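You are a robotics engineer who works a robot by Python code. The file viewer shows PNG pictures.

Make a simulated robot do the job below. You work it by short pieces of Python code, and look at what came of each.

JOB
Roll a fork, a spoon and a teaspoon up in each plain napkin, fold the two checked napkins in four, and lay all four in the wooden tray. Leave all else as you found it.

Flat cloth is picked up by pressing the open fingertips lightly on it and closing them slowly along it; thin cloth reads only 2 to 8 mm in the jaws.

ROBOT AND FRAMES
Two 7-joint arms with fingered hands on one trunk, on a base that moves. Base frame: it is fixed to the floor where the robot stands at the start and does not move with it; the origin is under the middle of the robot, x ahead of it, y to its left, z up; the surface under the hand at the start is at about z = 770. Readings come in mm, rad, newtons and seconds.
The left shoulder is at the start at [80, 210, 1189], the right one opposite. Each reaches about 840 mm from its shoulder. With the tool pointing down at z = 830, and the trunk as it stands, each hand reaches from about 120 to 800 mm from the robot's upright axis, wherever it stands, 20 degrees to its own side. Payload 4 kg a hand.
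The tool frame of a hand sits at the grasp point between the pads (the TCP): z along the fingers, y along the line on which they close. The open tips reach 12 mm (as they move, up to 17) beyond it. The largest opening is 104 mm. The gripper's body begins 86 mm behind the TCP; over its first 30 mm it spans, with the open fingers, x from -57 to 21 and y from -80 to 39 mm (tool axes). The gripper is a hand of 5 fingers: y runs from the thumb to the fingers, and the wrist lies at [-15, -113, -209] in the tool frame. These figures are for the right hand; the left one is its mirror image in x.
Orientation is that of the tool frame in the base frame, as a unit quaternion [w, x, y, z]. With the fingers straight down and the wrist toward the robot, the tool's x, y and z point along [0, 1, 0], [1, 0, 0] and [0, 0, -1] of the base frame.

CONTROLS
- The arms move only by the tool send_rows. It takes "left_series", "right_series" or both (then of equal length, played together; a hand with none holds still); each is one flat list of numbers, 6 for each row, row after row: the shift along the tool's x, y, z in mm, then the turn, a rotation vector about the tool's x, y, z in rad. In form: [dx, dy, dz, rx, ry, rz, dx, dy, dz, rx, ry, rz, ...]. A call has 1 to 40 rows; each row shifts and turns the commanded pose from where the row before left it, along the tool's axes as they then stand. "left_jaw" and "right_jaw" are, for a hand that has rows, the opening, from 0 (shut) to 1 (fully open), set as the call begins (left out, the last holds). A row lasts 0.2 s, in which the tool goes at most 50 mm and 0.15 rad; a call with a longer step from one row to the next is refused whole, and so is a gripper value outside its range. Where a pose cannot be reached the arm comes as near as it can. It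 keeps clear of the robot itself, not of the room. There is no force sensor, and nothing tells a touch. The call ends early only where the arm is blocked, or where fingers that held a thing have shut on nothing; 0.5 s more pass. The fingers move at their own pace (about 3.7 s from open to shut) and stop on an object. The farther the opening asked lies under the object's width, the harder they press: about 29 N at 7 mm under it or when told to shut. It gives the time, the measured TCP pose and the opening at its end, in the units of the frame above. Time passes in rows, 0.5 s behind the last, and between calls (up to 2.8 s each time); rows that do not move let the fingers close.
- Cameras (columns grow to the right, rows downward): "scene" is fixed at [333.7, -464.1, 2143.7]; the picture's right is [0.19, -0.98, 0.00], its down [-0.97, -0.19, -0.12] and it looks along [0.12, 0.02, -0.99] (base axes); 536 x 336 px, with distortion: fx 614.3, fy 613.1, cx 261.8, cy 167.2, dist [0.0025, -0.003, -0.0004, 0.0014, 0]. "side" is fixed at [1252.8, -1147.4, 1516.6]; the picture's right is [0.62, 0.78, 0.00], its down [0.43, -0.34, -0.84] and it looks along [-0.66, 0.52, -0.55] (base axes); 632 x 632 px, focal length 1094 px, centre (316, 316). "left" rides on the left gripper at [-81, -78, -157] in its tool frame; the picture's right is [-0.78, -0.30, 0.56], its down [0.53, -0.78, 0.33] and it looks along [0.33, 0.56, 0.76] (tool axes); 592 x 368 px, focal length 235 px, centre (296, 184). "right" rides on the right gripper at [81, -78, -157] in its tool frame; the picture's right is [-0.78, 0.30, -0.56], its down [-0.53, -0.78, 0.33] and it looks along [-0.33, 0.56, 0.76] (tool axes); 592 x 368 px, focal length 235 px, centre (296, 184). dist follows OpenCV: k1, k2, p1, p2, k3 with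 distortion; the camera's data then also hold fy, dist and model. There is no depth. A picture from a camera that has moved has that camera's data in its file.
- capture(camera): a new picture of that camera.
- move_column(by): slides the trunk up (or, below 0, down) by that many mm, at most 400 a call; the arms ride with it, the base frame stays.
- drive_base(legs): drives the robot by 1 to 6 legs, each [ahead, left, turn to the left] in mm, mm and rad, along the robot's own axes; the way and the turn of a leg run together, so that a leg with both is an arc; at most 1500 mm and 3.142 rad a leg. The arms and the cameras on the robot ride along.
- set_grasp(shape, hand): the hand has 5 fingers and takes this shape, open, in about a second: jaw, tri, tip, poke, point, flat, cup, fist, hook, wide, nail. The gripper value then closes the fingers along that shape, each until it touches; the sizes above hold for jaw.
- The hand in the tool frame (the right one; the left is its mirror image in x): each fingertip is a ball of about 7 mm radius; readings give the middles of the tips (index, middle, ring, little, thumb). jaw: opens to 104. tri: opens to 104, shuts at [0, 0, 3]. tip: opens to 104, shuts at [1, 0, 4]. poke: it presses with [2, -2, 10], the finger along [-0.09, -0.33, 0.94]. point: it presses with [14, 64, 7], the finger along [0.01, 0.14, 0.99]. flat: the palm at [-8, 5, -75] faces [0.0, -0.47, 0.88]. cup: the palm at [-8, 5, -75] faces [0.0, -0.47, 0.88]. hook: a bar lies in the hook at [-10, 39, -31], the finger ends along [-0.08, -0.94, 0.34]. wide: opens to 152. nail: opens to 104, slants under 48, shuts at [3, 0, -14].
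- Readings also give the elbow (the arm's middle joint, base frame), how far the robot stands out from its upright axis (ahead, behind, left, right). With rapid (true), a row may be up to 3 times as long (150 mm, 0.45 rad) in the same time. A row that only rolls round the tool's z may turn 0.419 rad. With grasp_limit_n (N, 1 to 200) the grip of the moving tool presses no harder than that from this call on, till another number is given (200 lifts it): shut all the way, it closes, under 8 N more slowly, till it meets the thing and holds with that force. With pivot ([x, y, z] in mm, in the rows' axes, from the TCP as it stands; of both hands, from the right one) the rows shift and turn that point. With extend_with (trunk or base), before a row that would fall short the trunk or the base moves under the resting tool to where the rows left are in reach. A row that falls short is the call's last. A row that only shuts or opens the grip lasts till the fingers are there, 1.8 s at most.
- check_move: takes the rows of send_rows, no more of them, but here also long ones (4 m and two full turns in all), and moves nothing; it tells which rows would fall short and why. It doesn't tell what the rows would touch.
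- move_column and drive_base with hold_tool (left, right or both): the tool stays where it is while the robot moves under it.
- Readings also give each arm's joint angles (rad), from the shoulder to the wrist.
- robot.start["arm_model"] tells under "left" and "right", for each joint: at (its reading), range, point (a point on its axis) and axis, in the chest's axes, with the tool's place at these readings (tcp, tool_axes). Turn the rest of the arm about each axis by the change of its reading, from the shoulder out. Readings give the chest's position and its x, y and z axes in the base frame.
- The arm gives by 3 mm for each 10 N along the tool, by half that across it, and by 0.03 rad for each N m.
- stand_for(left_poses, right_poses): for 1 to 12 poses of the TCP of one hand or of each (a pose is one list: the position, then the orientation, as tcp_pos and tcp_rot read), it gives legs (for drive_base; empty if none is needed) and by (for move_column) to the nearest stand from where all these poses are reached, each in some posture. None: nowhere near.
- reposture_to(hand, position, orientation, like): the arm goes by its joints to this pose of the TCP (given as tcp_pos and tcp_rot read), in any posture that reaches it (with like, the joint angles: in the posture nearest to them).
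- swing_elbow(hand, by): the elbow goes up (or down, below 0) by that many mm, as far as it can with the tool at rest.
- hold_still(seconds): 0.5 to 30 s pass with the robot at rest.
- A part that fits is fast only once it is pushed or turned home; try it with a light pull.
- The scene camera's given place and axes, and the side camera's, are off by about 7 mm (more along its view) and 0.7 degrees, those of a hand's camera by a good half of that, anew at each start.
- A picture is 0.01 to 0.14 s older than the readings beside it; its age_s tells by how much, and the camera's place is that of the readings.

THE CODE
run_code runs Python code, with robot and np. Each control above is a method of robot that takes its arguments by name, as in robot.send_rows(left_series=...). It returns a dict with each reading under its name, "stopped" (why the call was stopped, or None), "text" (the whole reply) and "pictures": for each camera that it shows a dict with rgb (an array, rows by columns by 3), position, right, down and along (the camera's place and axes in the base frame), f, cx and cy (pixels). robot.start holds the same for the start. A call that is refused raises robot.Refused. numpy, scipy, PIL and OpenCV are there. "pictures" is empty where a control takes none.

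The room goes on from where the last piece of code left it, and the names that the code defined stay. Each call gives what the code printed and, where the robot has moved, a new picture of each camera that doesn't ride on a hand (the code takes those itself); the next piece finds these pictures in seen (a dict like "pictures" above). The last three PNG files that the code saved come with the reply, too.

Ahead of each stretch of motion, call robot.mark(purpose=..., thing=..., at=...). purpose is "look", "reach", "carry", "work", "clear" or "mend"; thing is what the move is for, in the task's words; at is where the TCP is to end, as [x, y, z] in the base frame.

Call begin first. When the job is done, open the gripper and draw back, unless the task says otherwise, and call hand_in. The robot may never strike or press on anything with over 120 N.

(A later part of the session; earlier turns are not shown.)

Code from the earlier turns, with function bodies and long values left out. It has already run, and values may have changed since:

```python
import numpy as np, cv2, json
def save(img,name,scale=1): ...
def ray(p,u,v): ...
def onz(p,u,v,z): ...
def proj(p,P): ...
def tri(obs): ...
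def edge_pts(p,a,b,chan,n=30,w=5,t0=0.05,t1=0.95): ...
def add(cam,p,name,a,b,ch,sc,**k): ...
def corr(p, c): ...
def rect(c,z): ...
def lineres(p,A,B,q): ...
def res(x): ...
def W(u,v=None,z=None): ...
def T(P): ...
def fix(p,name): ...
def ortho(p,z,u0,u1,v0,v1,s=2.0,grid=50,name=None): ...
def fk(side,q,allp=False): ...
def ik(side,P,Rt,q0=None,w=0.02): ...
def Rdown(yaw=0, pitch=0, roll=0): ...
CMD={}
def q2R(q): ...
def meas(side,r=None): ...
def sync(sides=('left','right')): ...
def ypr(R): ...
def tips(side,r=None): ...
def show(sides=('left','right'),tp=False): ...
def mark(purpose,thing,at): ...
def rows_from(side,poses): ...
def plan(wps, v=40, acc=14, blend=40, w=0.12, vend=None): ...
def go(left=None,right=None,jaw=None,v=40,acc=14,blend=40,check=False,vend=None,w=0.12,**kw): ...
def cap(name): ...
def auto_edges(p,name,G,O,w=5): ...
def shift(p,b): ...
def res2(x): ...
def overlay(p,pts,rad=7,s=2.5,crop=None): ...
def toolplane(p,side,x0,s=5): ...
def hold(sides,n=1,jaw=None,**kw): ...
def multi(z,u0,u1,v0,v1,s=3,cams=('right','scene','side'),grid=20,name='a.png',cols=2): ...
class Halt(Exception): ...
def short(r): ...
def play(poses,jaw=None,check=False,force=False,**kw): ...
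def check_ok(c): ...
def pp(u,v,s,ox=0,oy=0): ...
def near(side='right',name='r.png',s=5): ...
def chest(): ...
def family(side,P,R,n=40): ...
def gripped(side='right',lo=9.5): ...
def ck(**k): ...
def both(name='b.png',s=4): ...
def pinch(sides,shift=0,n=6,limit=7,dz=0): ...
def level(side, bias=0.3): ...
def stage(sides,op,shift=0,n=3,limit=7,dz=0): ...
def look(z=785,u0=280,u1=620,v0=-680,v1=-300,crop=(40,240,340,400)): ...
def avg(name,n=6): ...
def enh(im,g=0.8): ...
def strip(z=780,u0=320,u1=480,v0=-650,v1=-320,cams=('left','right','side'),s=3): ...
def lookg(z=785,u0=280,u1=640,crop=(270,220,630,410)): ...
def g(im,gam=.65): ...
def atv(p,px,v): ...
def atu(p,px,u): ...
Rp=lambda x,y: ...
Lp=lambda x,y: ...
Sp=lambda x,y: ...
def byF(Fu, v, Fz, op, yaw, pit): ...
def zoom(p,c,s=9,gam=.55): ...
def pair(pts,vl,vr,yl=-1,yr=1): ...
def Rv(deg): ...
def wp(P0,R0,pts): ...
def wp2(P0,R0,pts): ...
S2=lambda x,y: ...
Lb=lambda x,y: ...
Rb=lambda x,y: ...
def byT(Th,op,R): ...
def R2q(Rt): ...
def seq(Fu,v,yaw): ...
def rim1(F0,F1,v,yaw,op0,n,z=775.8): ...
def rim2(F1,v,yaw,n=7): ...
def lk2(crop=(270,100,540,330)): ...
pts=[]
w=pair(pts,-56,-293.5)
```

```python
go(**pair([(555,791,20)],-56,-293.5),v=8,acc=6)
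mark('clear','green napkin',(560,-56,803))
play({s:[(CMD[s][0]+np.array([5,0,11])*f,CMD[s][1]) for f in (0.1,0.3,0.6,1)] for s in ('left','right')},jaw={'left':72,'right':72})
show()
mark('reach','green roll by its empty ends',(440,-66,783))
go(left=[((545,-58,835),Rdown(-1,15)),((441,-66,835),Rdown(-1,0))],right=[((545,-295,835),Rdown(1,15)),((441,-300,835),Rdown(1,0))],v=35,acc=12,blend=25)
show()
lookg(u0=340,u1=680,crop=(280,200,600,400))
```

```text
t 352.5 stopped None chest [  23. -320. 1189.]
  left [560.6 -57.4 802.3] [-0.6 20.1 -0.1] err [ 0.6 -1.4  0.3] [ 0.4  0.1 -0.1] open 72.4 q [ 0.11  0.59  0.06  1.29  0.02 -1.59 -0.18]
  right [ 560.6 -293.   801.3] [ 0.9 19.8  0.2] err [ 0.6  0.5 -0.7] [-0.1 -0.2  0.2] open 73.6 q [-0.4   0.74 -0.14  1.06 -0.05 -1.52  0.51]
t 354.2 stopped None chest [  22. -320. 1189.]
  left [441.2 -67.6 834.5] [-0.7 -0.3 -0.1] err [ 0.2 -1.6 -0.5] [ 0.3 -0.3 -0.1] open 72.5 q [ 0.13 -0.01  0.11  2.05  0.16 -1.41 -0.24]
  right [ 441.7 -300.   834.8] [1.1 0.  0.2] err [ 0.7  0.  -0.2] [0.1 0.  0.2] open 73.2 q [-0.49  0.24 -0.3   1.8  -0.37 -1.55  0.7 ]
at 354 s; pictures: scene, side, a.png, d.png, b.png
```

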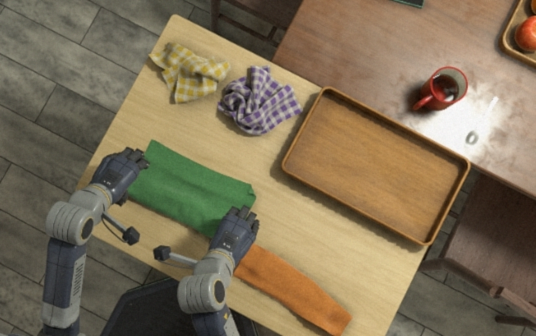

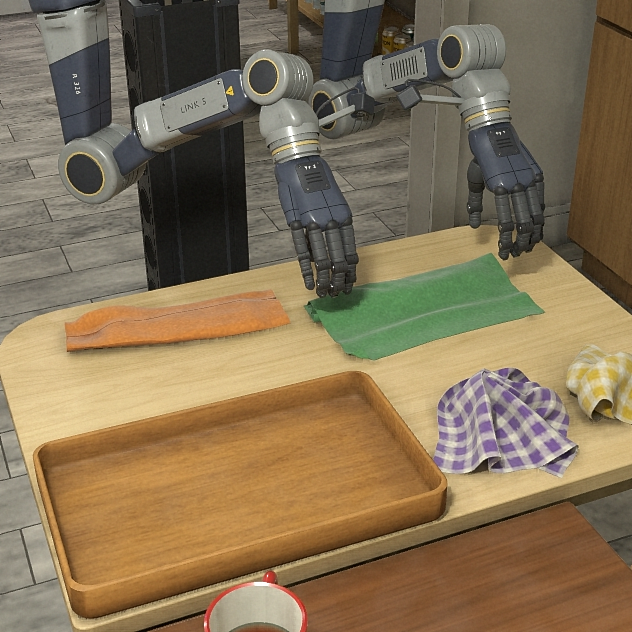

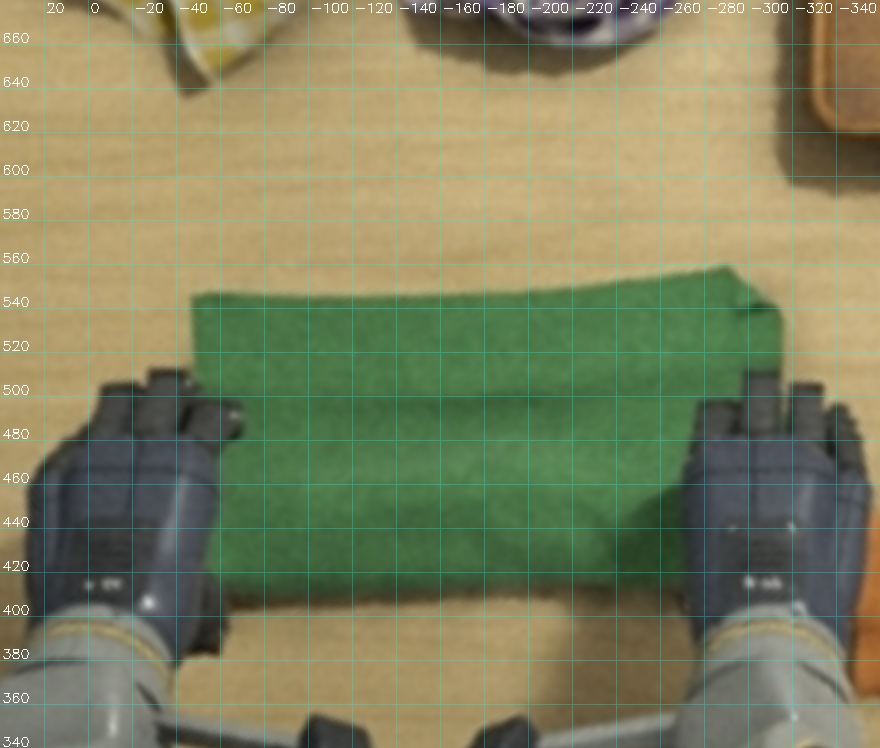

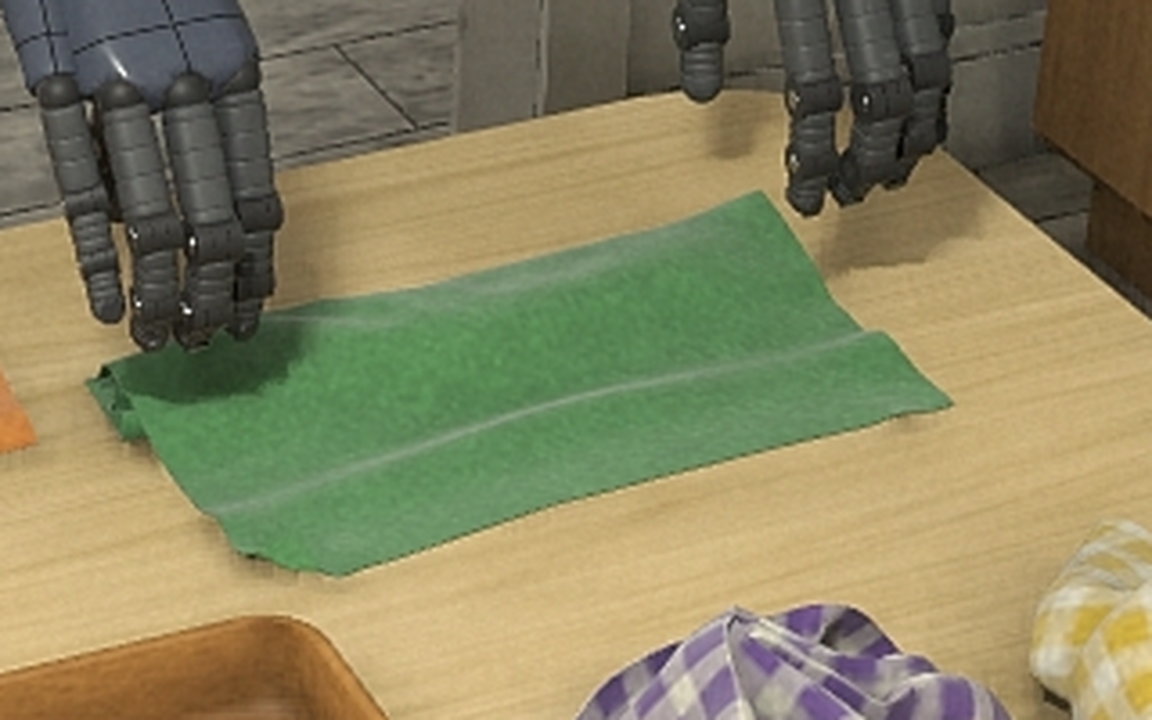

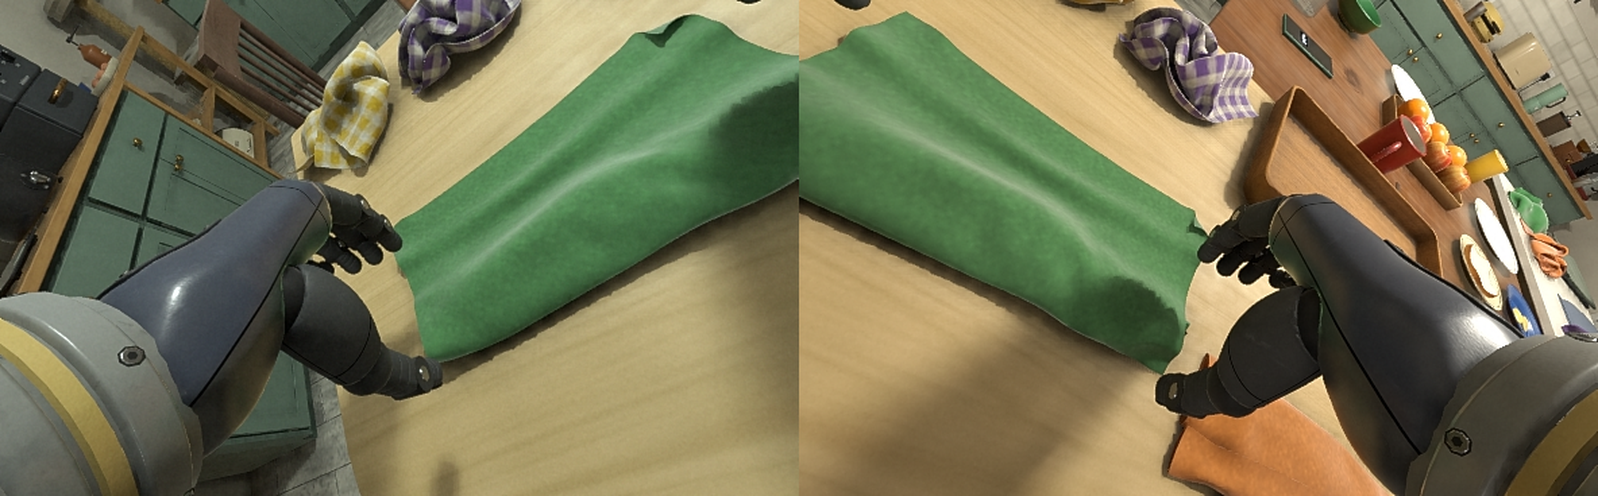

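```python
pc=avg('scene',6)
ortho(pc,808,590,860,-730,-300,3,name='a.png',grid=20)
pl=avg('left',3);pr=avg('right',3)
a=ortho(pl,780,380,580,-180,-20,4,grid=20);b=ortho(pr,780,380,580,-360,-200,4,grid=20)
save(g(np.hstack([a,b]),0.7),'b.png')
ps=avg('side',4)
save(np.hstack([zoom(ps,(290,280,380,370),8,.7),zoom(ps,(465,240,555,330),8,.7)]),'d.png')
```

```text
at 354 s; pictures: a.png, b.png, d.png
```

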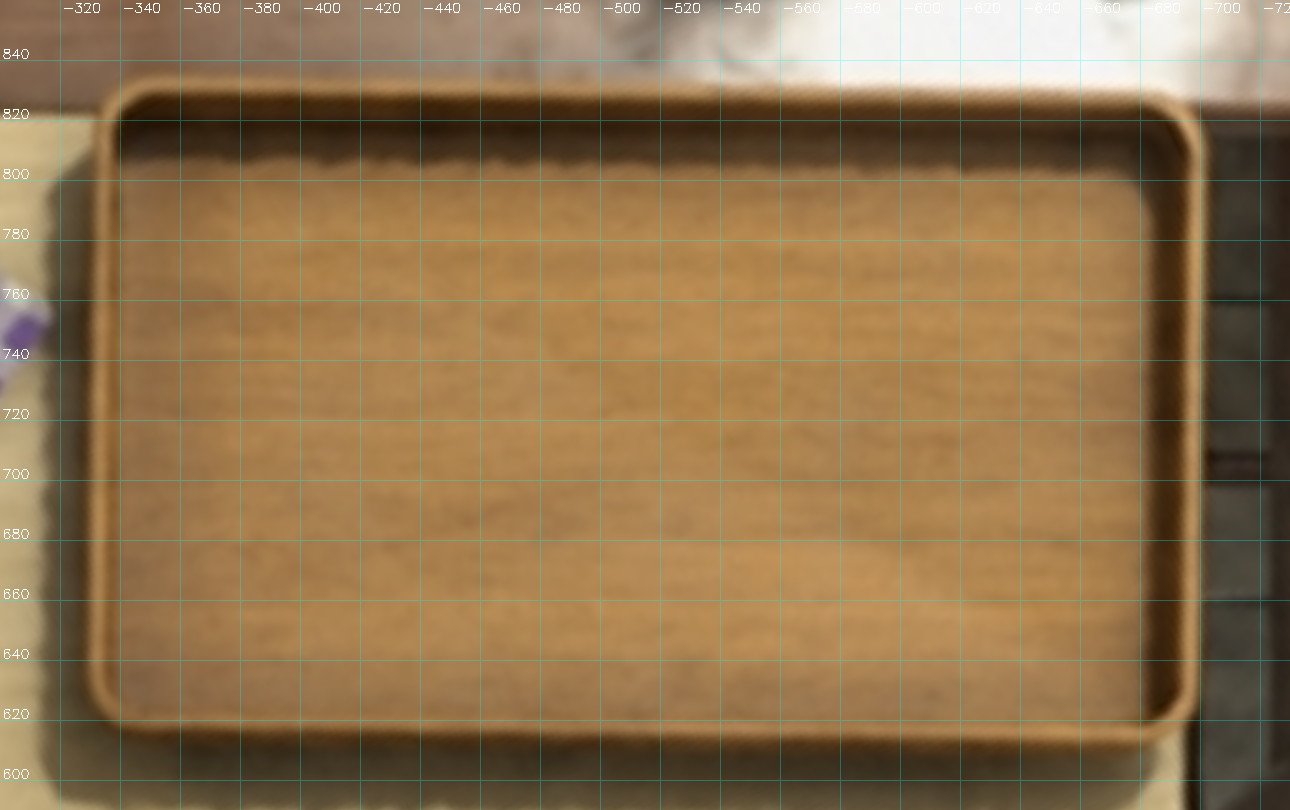

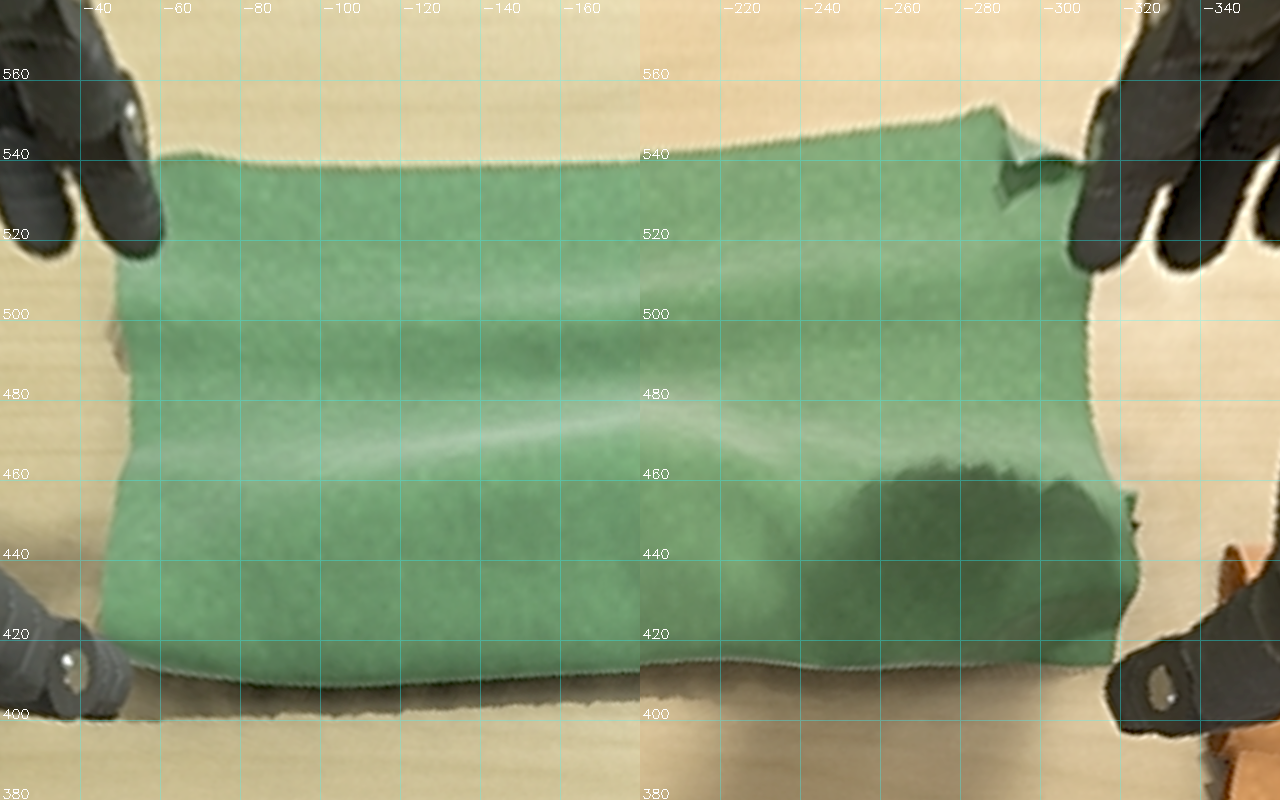

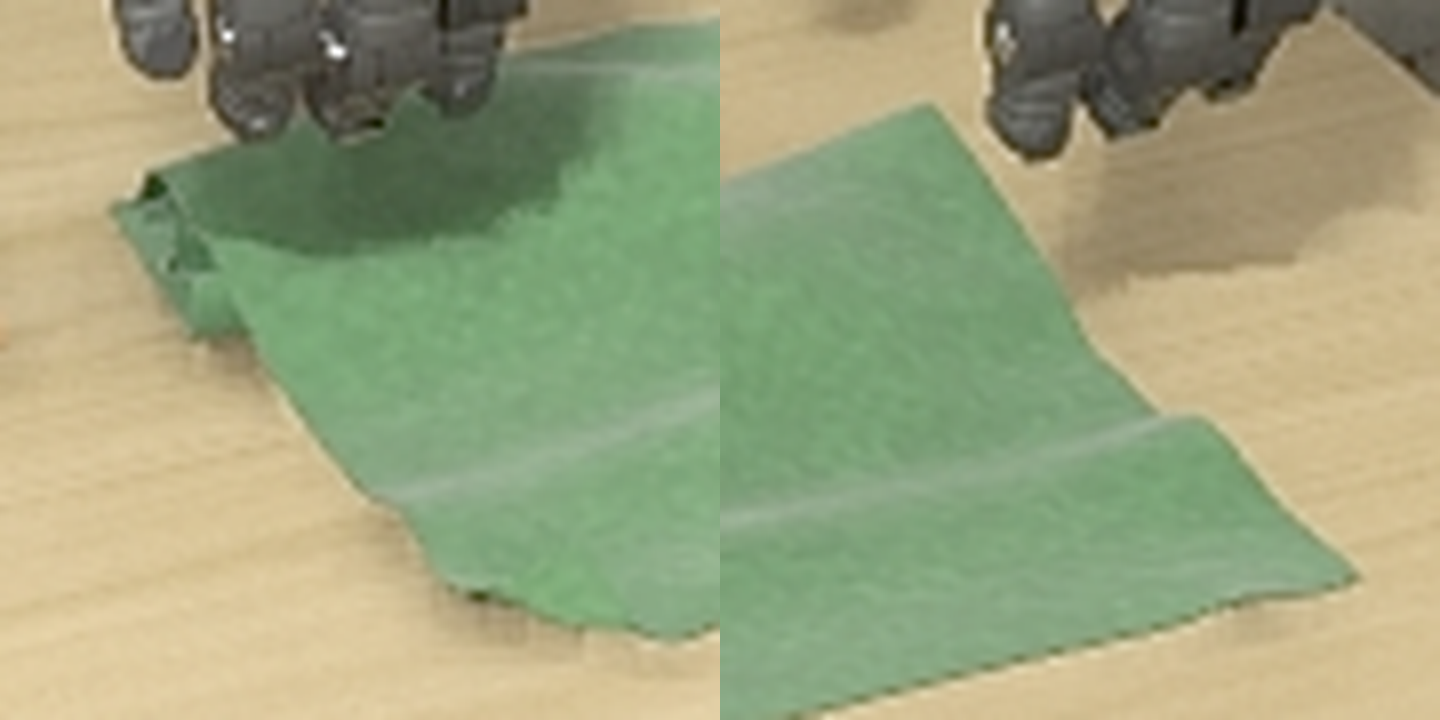

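```python
go(left=[((437,-66,783),Rdown(-1,-0.5))],right=[((437,-301,783),Rdown(1,-0.5))],v=25,acc=10)
show(tp=True)
mark('work','green roll: pinch its empty ends',(437,-67,783))
stage(['left','right'],34,0,n=5,limit=10)
show(tp=True)
pl=avg('left',2);pr=avg('right',2);ps=avg('side',2)
save(np.hstack([zoom(pl,(230,110,430,300),4,.55),zoom(pr,(160,110,360,300),4,.55)]),'b.png')
save(zoom(ps,(280,230,570,380),5,.7),'d.png')
```

```text
t 355.4 stopped None chest [  22. -320. 1189.]
  left [437.7 -68.  782.7] [-0.6 -0.5  0.1] err [ 0.7 -2.  -0.3] [0.4 0.  0.1] open 72.5 q [ 0.13 -0.11  0.1   1.95  0.18 -1.2  -0.26]
    tool tips [[-5.9, 43.1, 3.4], [11.0, 42.3, 4.1], [27.5, 43.9, 0.5], [42.0, 42.7, -12.7], [0.0, -44.3, 3.0]]
    tips [[480.8, -74.3, 779.7], [480.1, -57.4, 779.0], [481.9, -41.0, 782.6], [480.7, -26.5, 795.8], [393.4, -67.5, 779.3]]
  right [ 437.8 -300.8  782.8] [ 1.3 -0.4  0.1] err [ 0.8  0.2 -0.2] [0.3 0.1 0.1] open 73.1 q [-0.49  0.14 -0.3   1.71 -0.41 -1.37  0.77]
    tool tips [[6.6, 42.9, 4.9], [-10.9, 43.4, 4.3], [-26.4, 43.5, 0.0], [-43.7, 45.7, -12.7], [-0.1, -44.9, 2.6]]
    tips [[480.6, -293.3, 778.2], [481.5, -310.7, 778.8], [481.9, -326.2, 783.0], [484.4, -343.5, 795.7], [392.9, -301.9, 779.9]]
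t 357.7 stopped None chest [  22. -320. 1189.]
  left [437.7 -67.7 783. ] [-0.6 -0.5  0.1] err [ 0.7 -1.7  0. ] [0.4 0.  0.1] open 24.6 q [ 0.13 -0.11  0.11  1.95  0.18 -1.2  -0.26]
    tool tips [[-5.4, 17.1, 4.0], [11.3, 18.3, 3.3], [27.8, 12.6, -0.2], [42.8, 14.4, -12.3], [0.4, -18.5, 2.6]]
    tips [[454.8, -73.2, 779.1], [456.2, -56.6, 779.9], [450.6, -40.0, 783.3], [452.5, -25.0, 795.5], [419.2, -67.1, 780.2]]
  right [ 437.6 -301.   783. ] [ 1.3 -0.3  0.4] err [0.6 0.  0. ] [0.3 0.2 0.4] open 18.7 q [-0.49  0.14 -0.3   1.71 -0.4  -1.37  0.76]
    tool tips [[5.7, 13.9, 4.4], [-10.7, 15.2, 4.4], [-25.9, 9.6, 0.4], [-41.4, 12.5, -11.2], [-0.9, -20.1, 2.9]]
    tips [[451.3, -295.0, 778.7], [453.0, -311.3, 778.6], [447.7, -326.7, 782.5], [450.9, -342.2, 794.0], [417.5, -302.3, 780.0]]
at 358 s; pictures: scene, side, b.png, d.png
```

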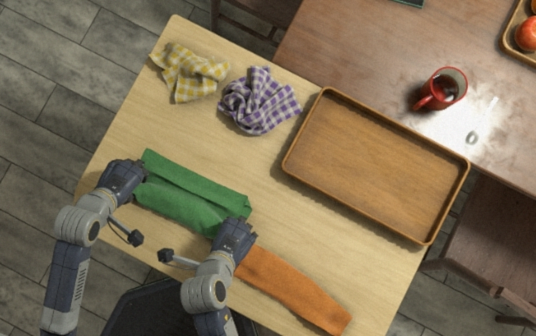

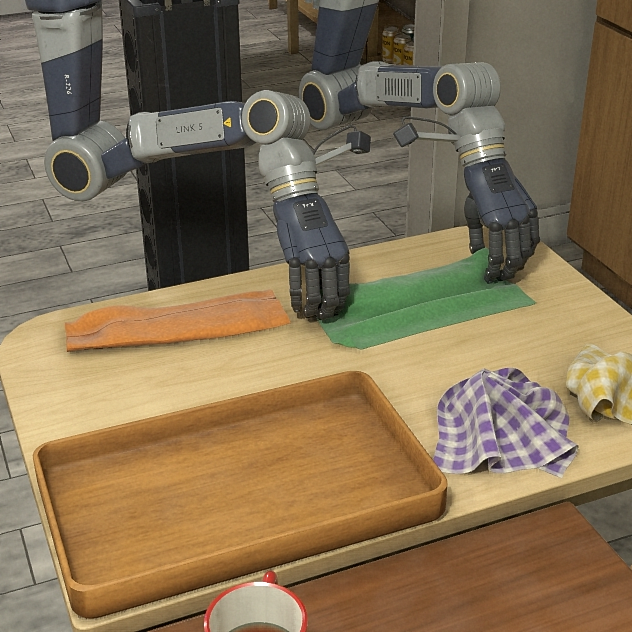

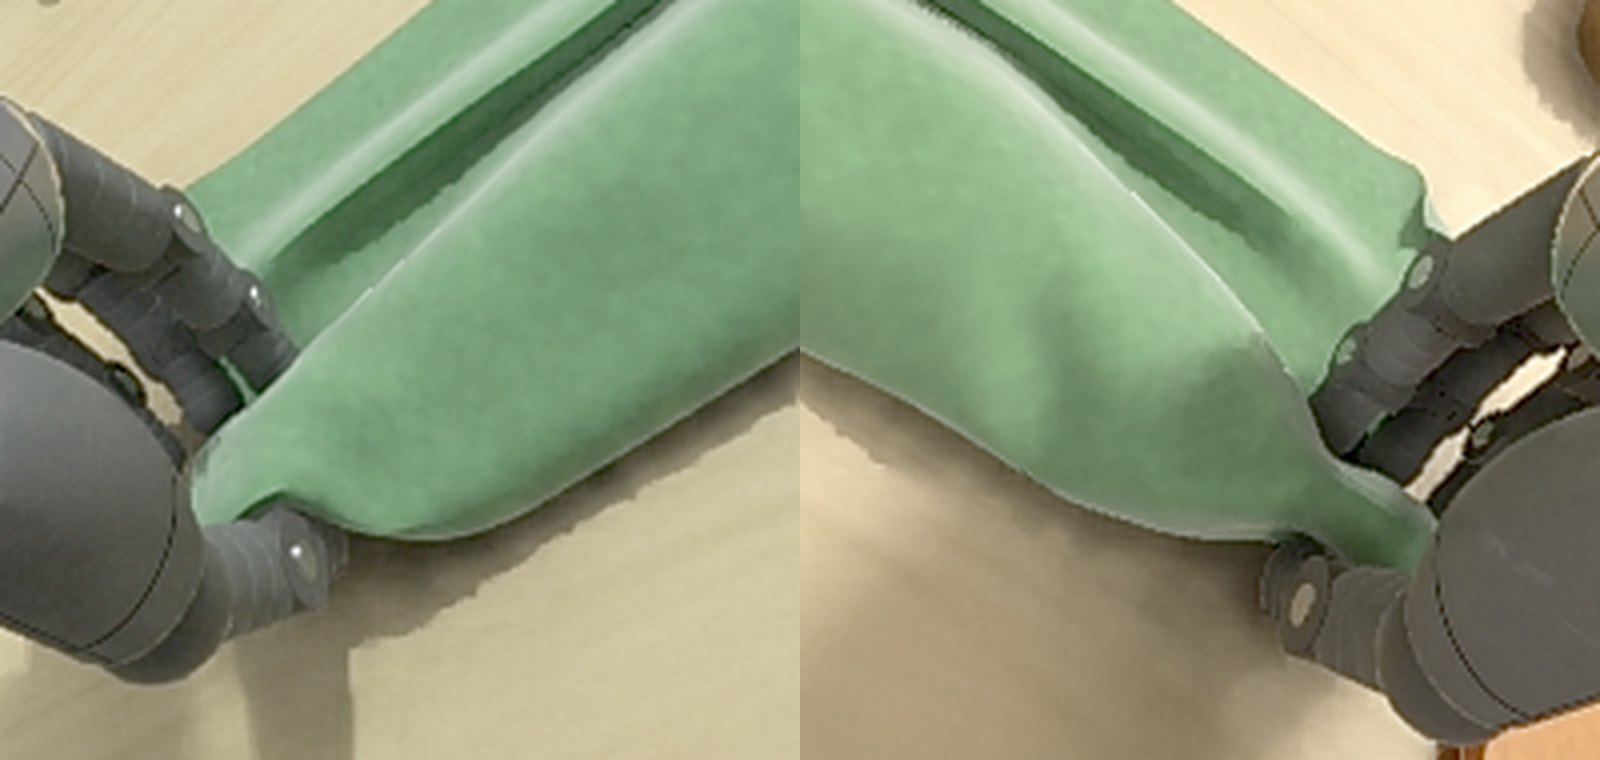

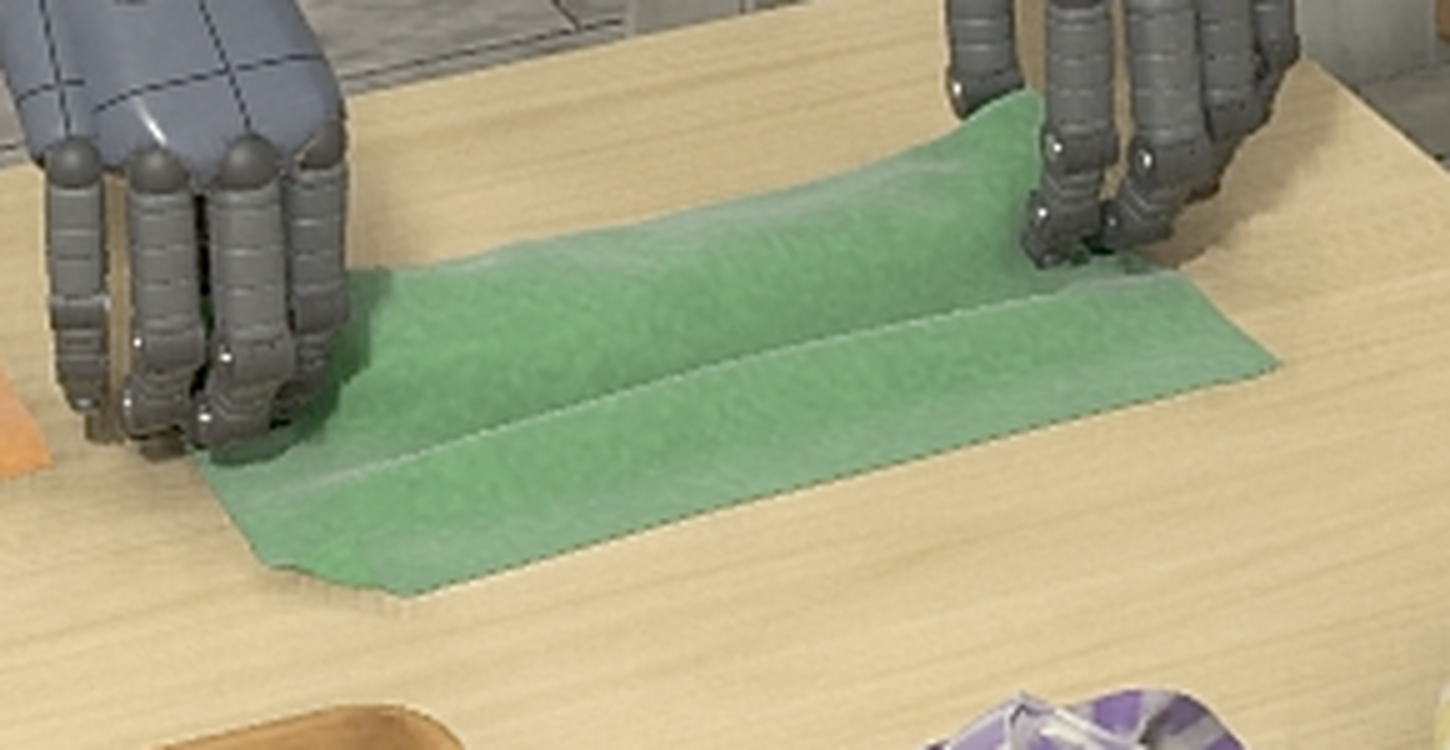

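```python
hold(['left','right'],3,jaw={'left':0,'right':0},grasp_limit_n=12)
show(tp=True)
mark('carry','green roll to the tray',(660,-400,792))
go(left=[((437,-67,820),Rdown(-1,0))],right=[((437,-300,820),Rdown(1,0))],v=10,acc=5)
show()
pl=cap('left');pr=cap('right');ps=cap('side')
save(np.hstack([g(pl['rgb'],.6),g(pr['rgb'],.6)]),'b.png',1.35)
save(zoom(ps,(280,200,570,380),5,.7),'d.png')
ortho(cap('scene'),800,340,600,-360,0,2.6,name='a.png',grid=20)
```

```text
t 359.3 stopped None chest [  22. -320. 1189.]
  left [437.7 -67.8 783.2] [-0.6 -0.5  0.1] err [ 0.7 -1.8  0.2] [0.4 0.  0.1] open 12.6 q [ 0.13 -0.11  0.1   1.95  0.18 -1.2  -0.26]
    tool tips [[-5.4, 9.9, 3.2], [11.2, 10.8, 4.1], [26.9, 8.1, -0.1], [42.1, 9.9, -11.3], [-1.3, -7.2, 0.0]]
    tips [[447.6, -73.3, 780.1], [448.7, -56.7, 779.2], [446.1, -41.0, 783.4], [448.0, -25.8, 794.6], [430.5, -69.0, 783.1]]
  right [ 437.5 -300.9  783.1] [ 1.1 -0.4  0.3] err [0.5 0.1 0.1] [0.1 0.1 0.3] open 6.2 q [-0.49  0.14 -0.3   1.71 -0.4  -1.37  0.77]
    tool tips [[4.8, 7.2, 3.8], [-11.7, 7.8, 3.5], [-26.9, 2.9, 0.3], [-43.3, 5.9, -11.5], [1.6, -8.9, 1.2]]
    tips [[444.7, -295.9, 779.4], [445.6, -312.4, 779.6], [440.9, -327.7, 782.7], [444.2, -344.1, 794.4], [428.6, -299.5, 781.9]]
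t 361.1 stopped None chest [  22. -320. 1189.]
  left [437.6 -68.4 819.8] [-0.6 -0.1 -0.2] err [ 0.6 -1.4 -0.2] [ 0.4 -0.1 -0.2] open 6.8 q [ 0.13 -0.05  0.11  2.04  0.17 -1.35 -0.24]
  right [ 437.1 -300.2  819.8] [ 1.1  0.2 -0. ] err [ 0.1 -0.2 -0.2] [ 0.1  0.2 -0. ] open 0.1 q [-0.5   0.21 -0.3   1.78 -0.38 -1.51  0.72]
at 362 s; pictures: scene, side, b.png, d.png, a.png
```

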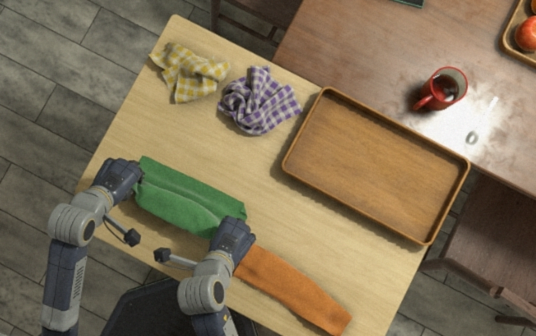

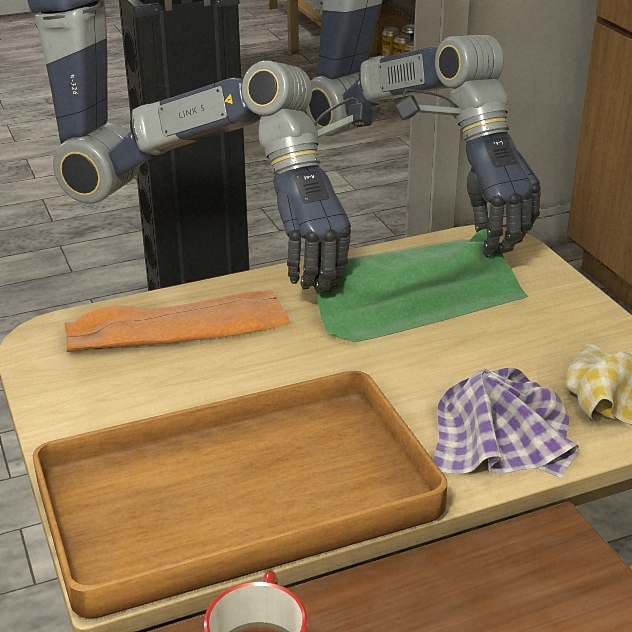

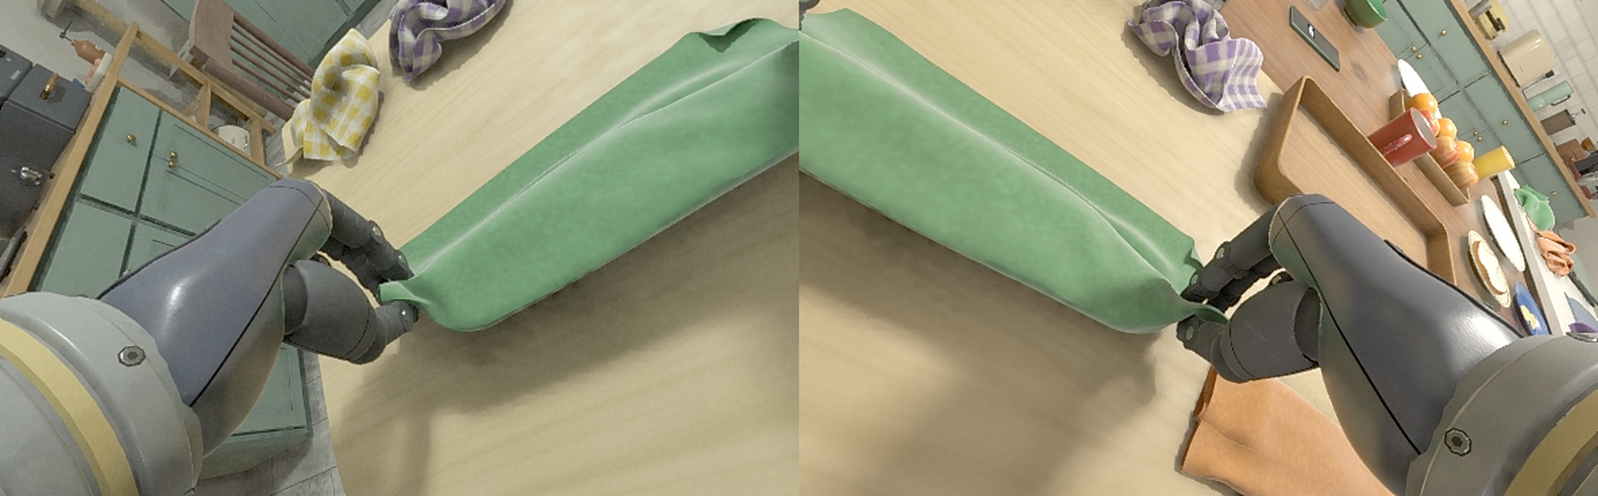

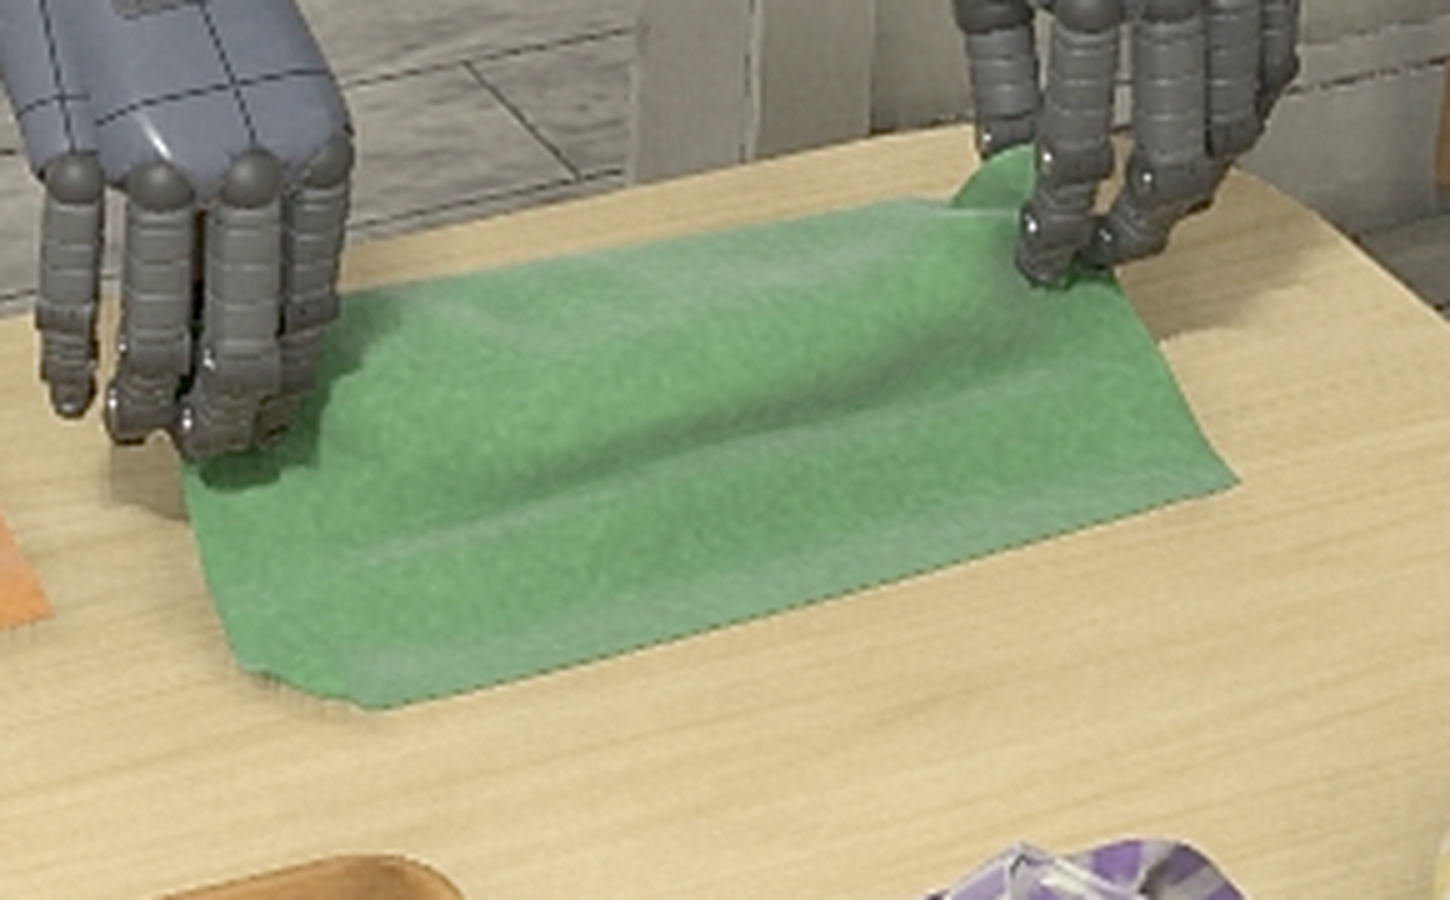

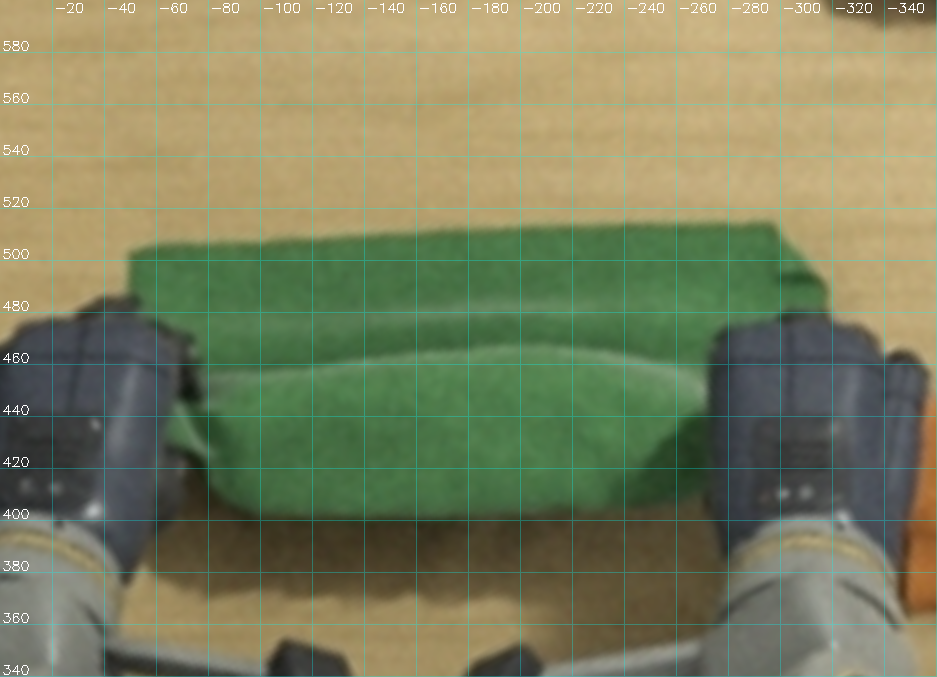

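```python
def rollpath(vl,dv,pts,yl=-1,yr=1):
    return dict(left=[((u,v,z),Rdown(yl,p)) for u,v,z,p in pts],right=[((u,v-dv,z),Rdown(yr,p)) for u,v,z,p in pts])
pts=[(445,-75,890,0),(560,-385,915,0),(622,-401,912,0)]
w=rollpath(0,232,pts)
print(ck(**w,v=35,acc=7,blend=50))
pts2=pts+[(628,-401,880,0),(668,-401,835,0),(686,-401,799,0),(660,-401,792,0)]
print(ck(**rollpath(0,232,pts2),v=35,acc=7,blend=30))
```

```text
(17, ['every row is in reach'])
(22, ['every row is in reach'])
at 362 s; pictures: scene, side
```

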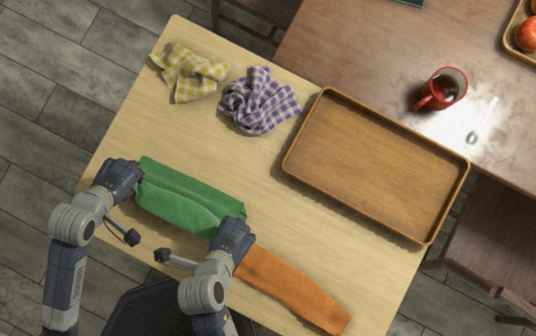

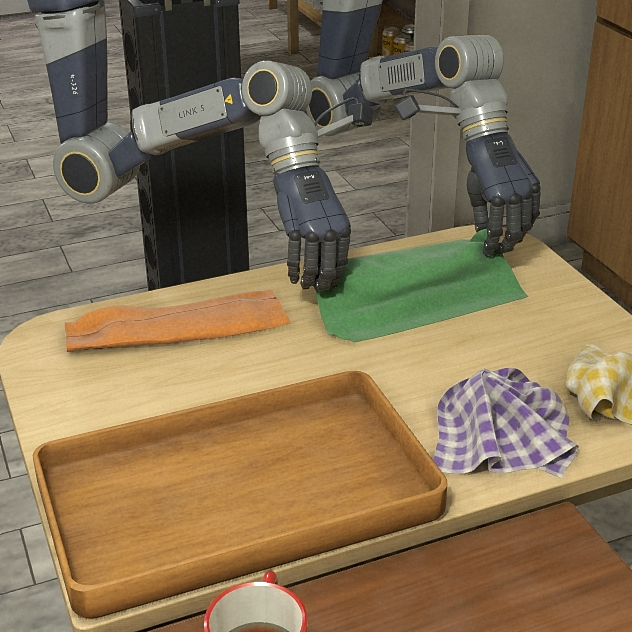

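```python
go(**w,v=32,acc=7,blend=50,grasp_limit_n=15)
show()
def lk3(z=800,crop=(20,220,420,520)):
    pl=cap('left');pr=cap('right');ps=cap('side')
    save(np.hstack([g(pl['rgb'],.7),g(pr['rgb'],.7)]),'b.png',1.35)
    save(zoom(ps,crop,3,.8),'d.png')
    ortho(cap('scene'),z,540,860,-730,-300,2.4,name='a.png',grid=20)
lk3()
```

```text
t 366.7 stopped None chest [  24. -322. 1189.]
  left [ 623.1 -401.7  913. ] [-0.6 -0.1 -0.1] err [ 1.1 -0.7  1. ] [ 0.4 -0.1 -0.1] open 3.4 q [-0.49  0.91 -0.21  1.07 -0.21 -1.44  0.62]
  right [ 623.  -633.   911.1] [1.1 0.1 0.1] err [ 1.  -0.  -0.9] [0.1 0.1 0.1] open 0.0 q [ 0.21  0.7   0.12  1.43  0.13 -1.51 -0.31]
at 367 s; pictures: scene, side, b.png, d.png, a.png
```

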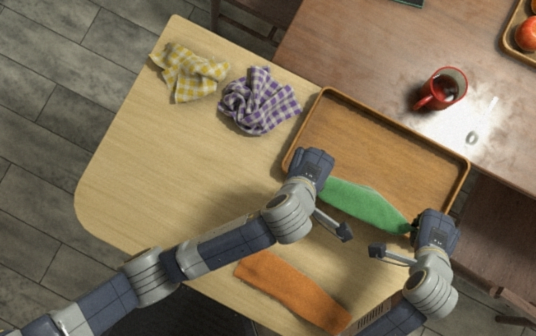

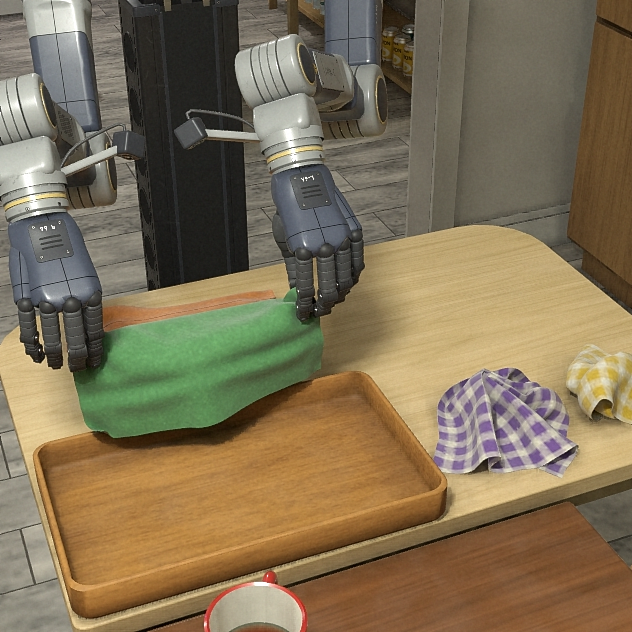

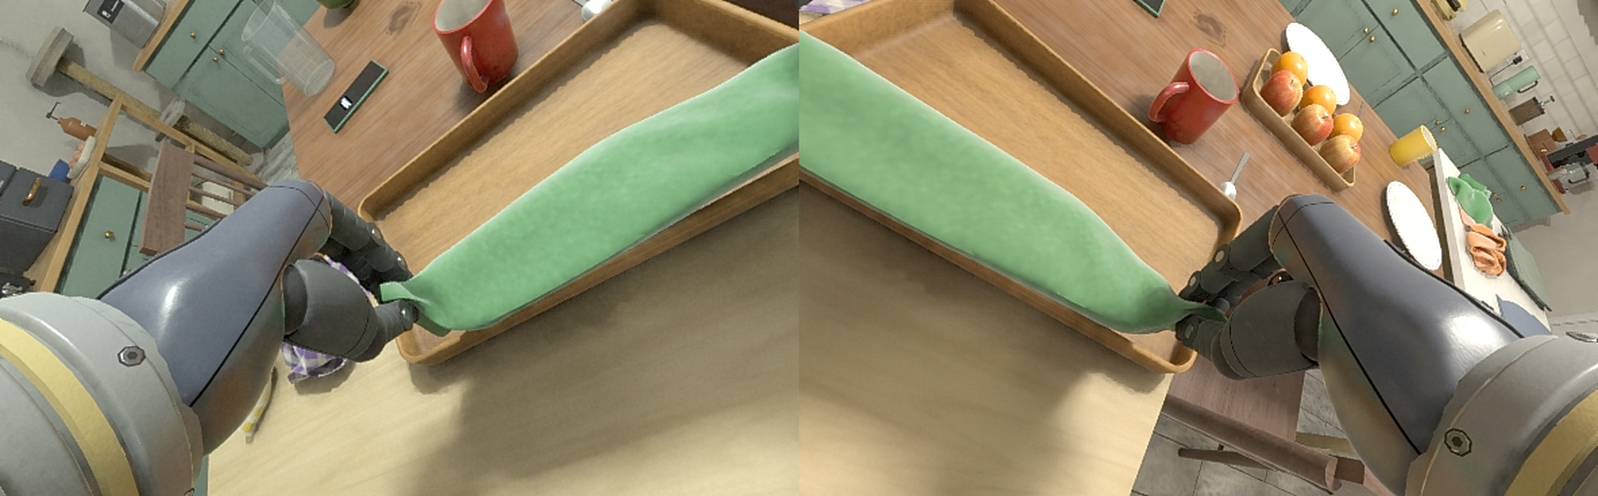

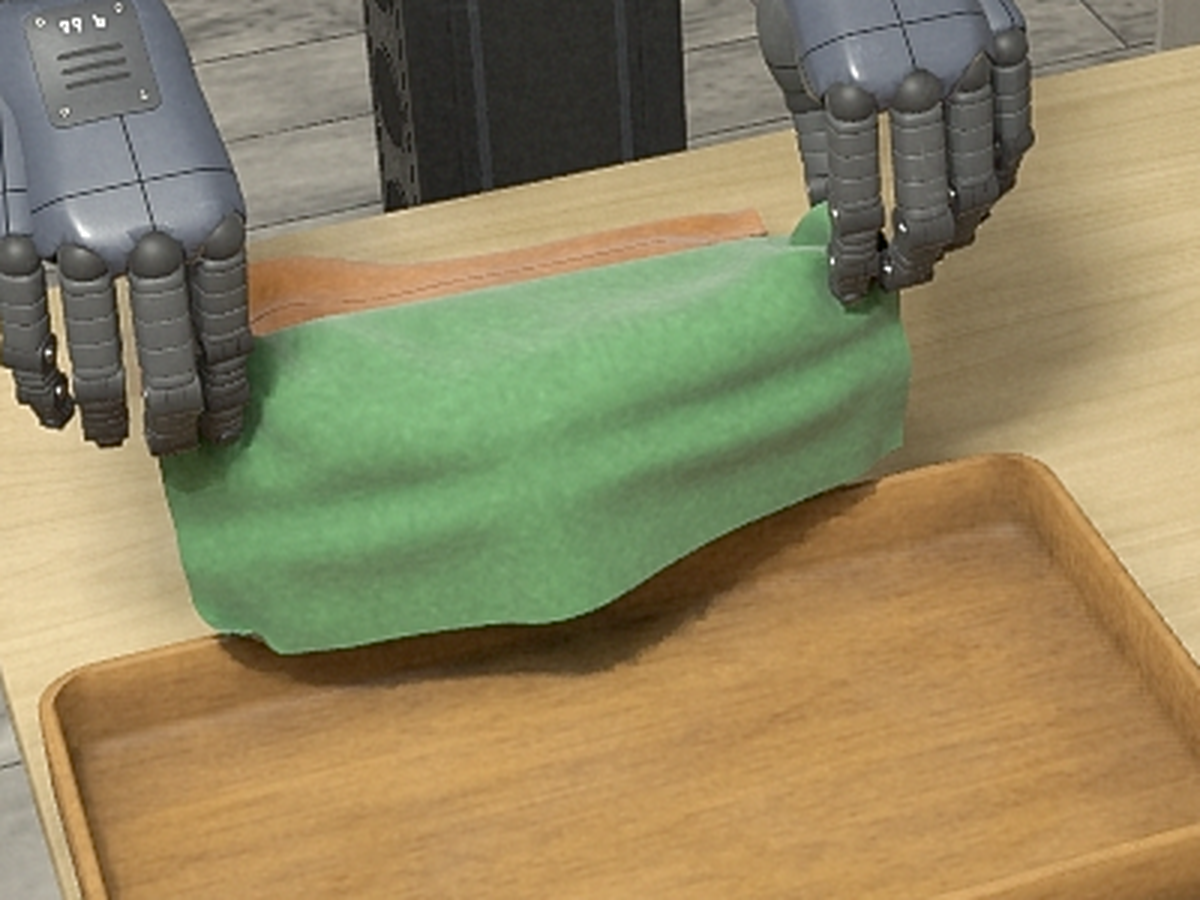

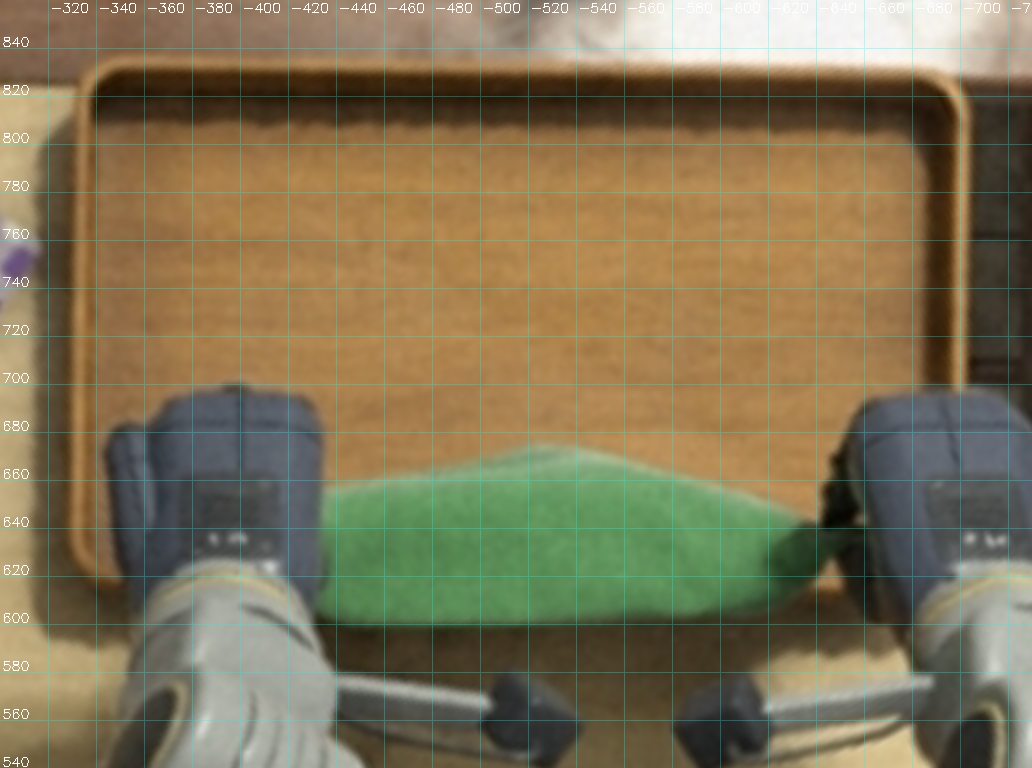

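```python
ps=cap('side');pl=cap('left');pr=cap('right')
for px,vs in [((320,368.3),(-380,-386,-392)),((115,437),(-615,-622,-630))]:
    print([atv(ps,px,v).round(0) for v in vs])
print([atu(ps,(206.7,426.7),u).round(0) for u in (645,655,665)])
a=ortho(pl,808,590,700,-440,-310,5,grid=10);b=ortho(pr,808,590,700,-720,-590,5,grid=10)
save(g(np.hstack([a,b]),0.7),'b.png')
```

```text
[array([ 614., -380.,  819.]), array([ 628., -386.,  830.]), array([ 643., -392.,  841.])]
[array([ 633., -615.,  810.]), array([ 678., -622.,  846.]), array([ 730., -630.,  887.])]
[array([ 645., -521.,  803.]), array([ 655., -524.,  812.]), array([ 665., -526.,  820.])]
at 367 s; pictures: b.png
```

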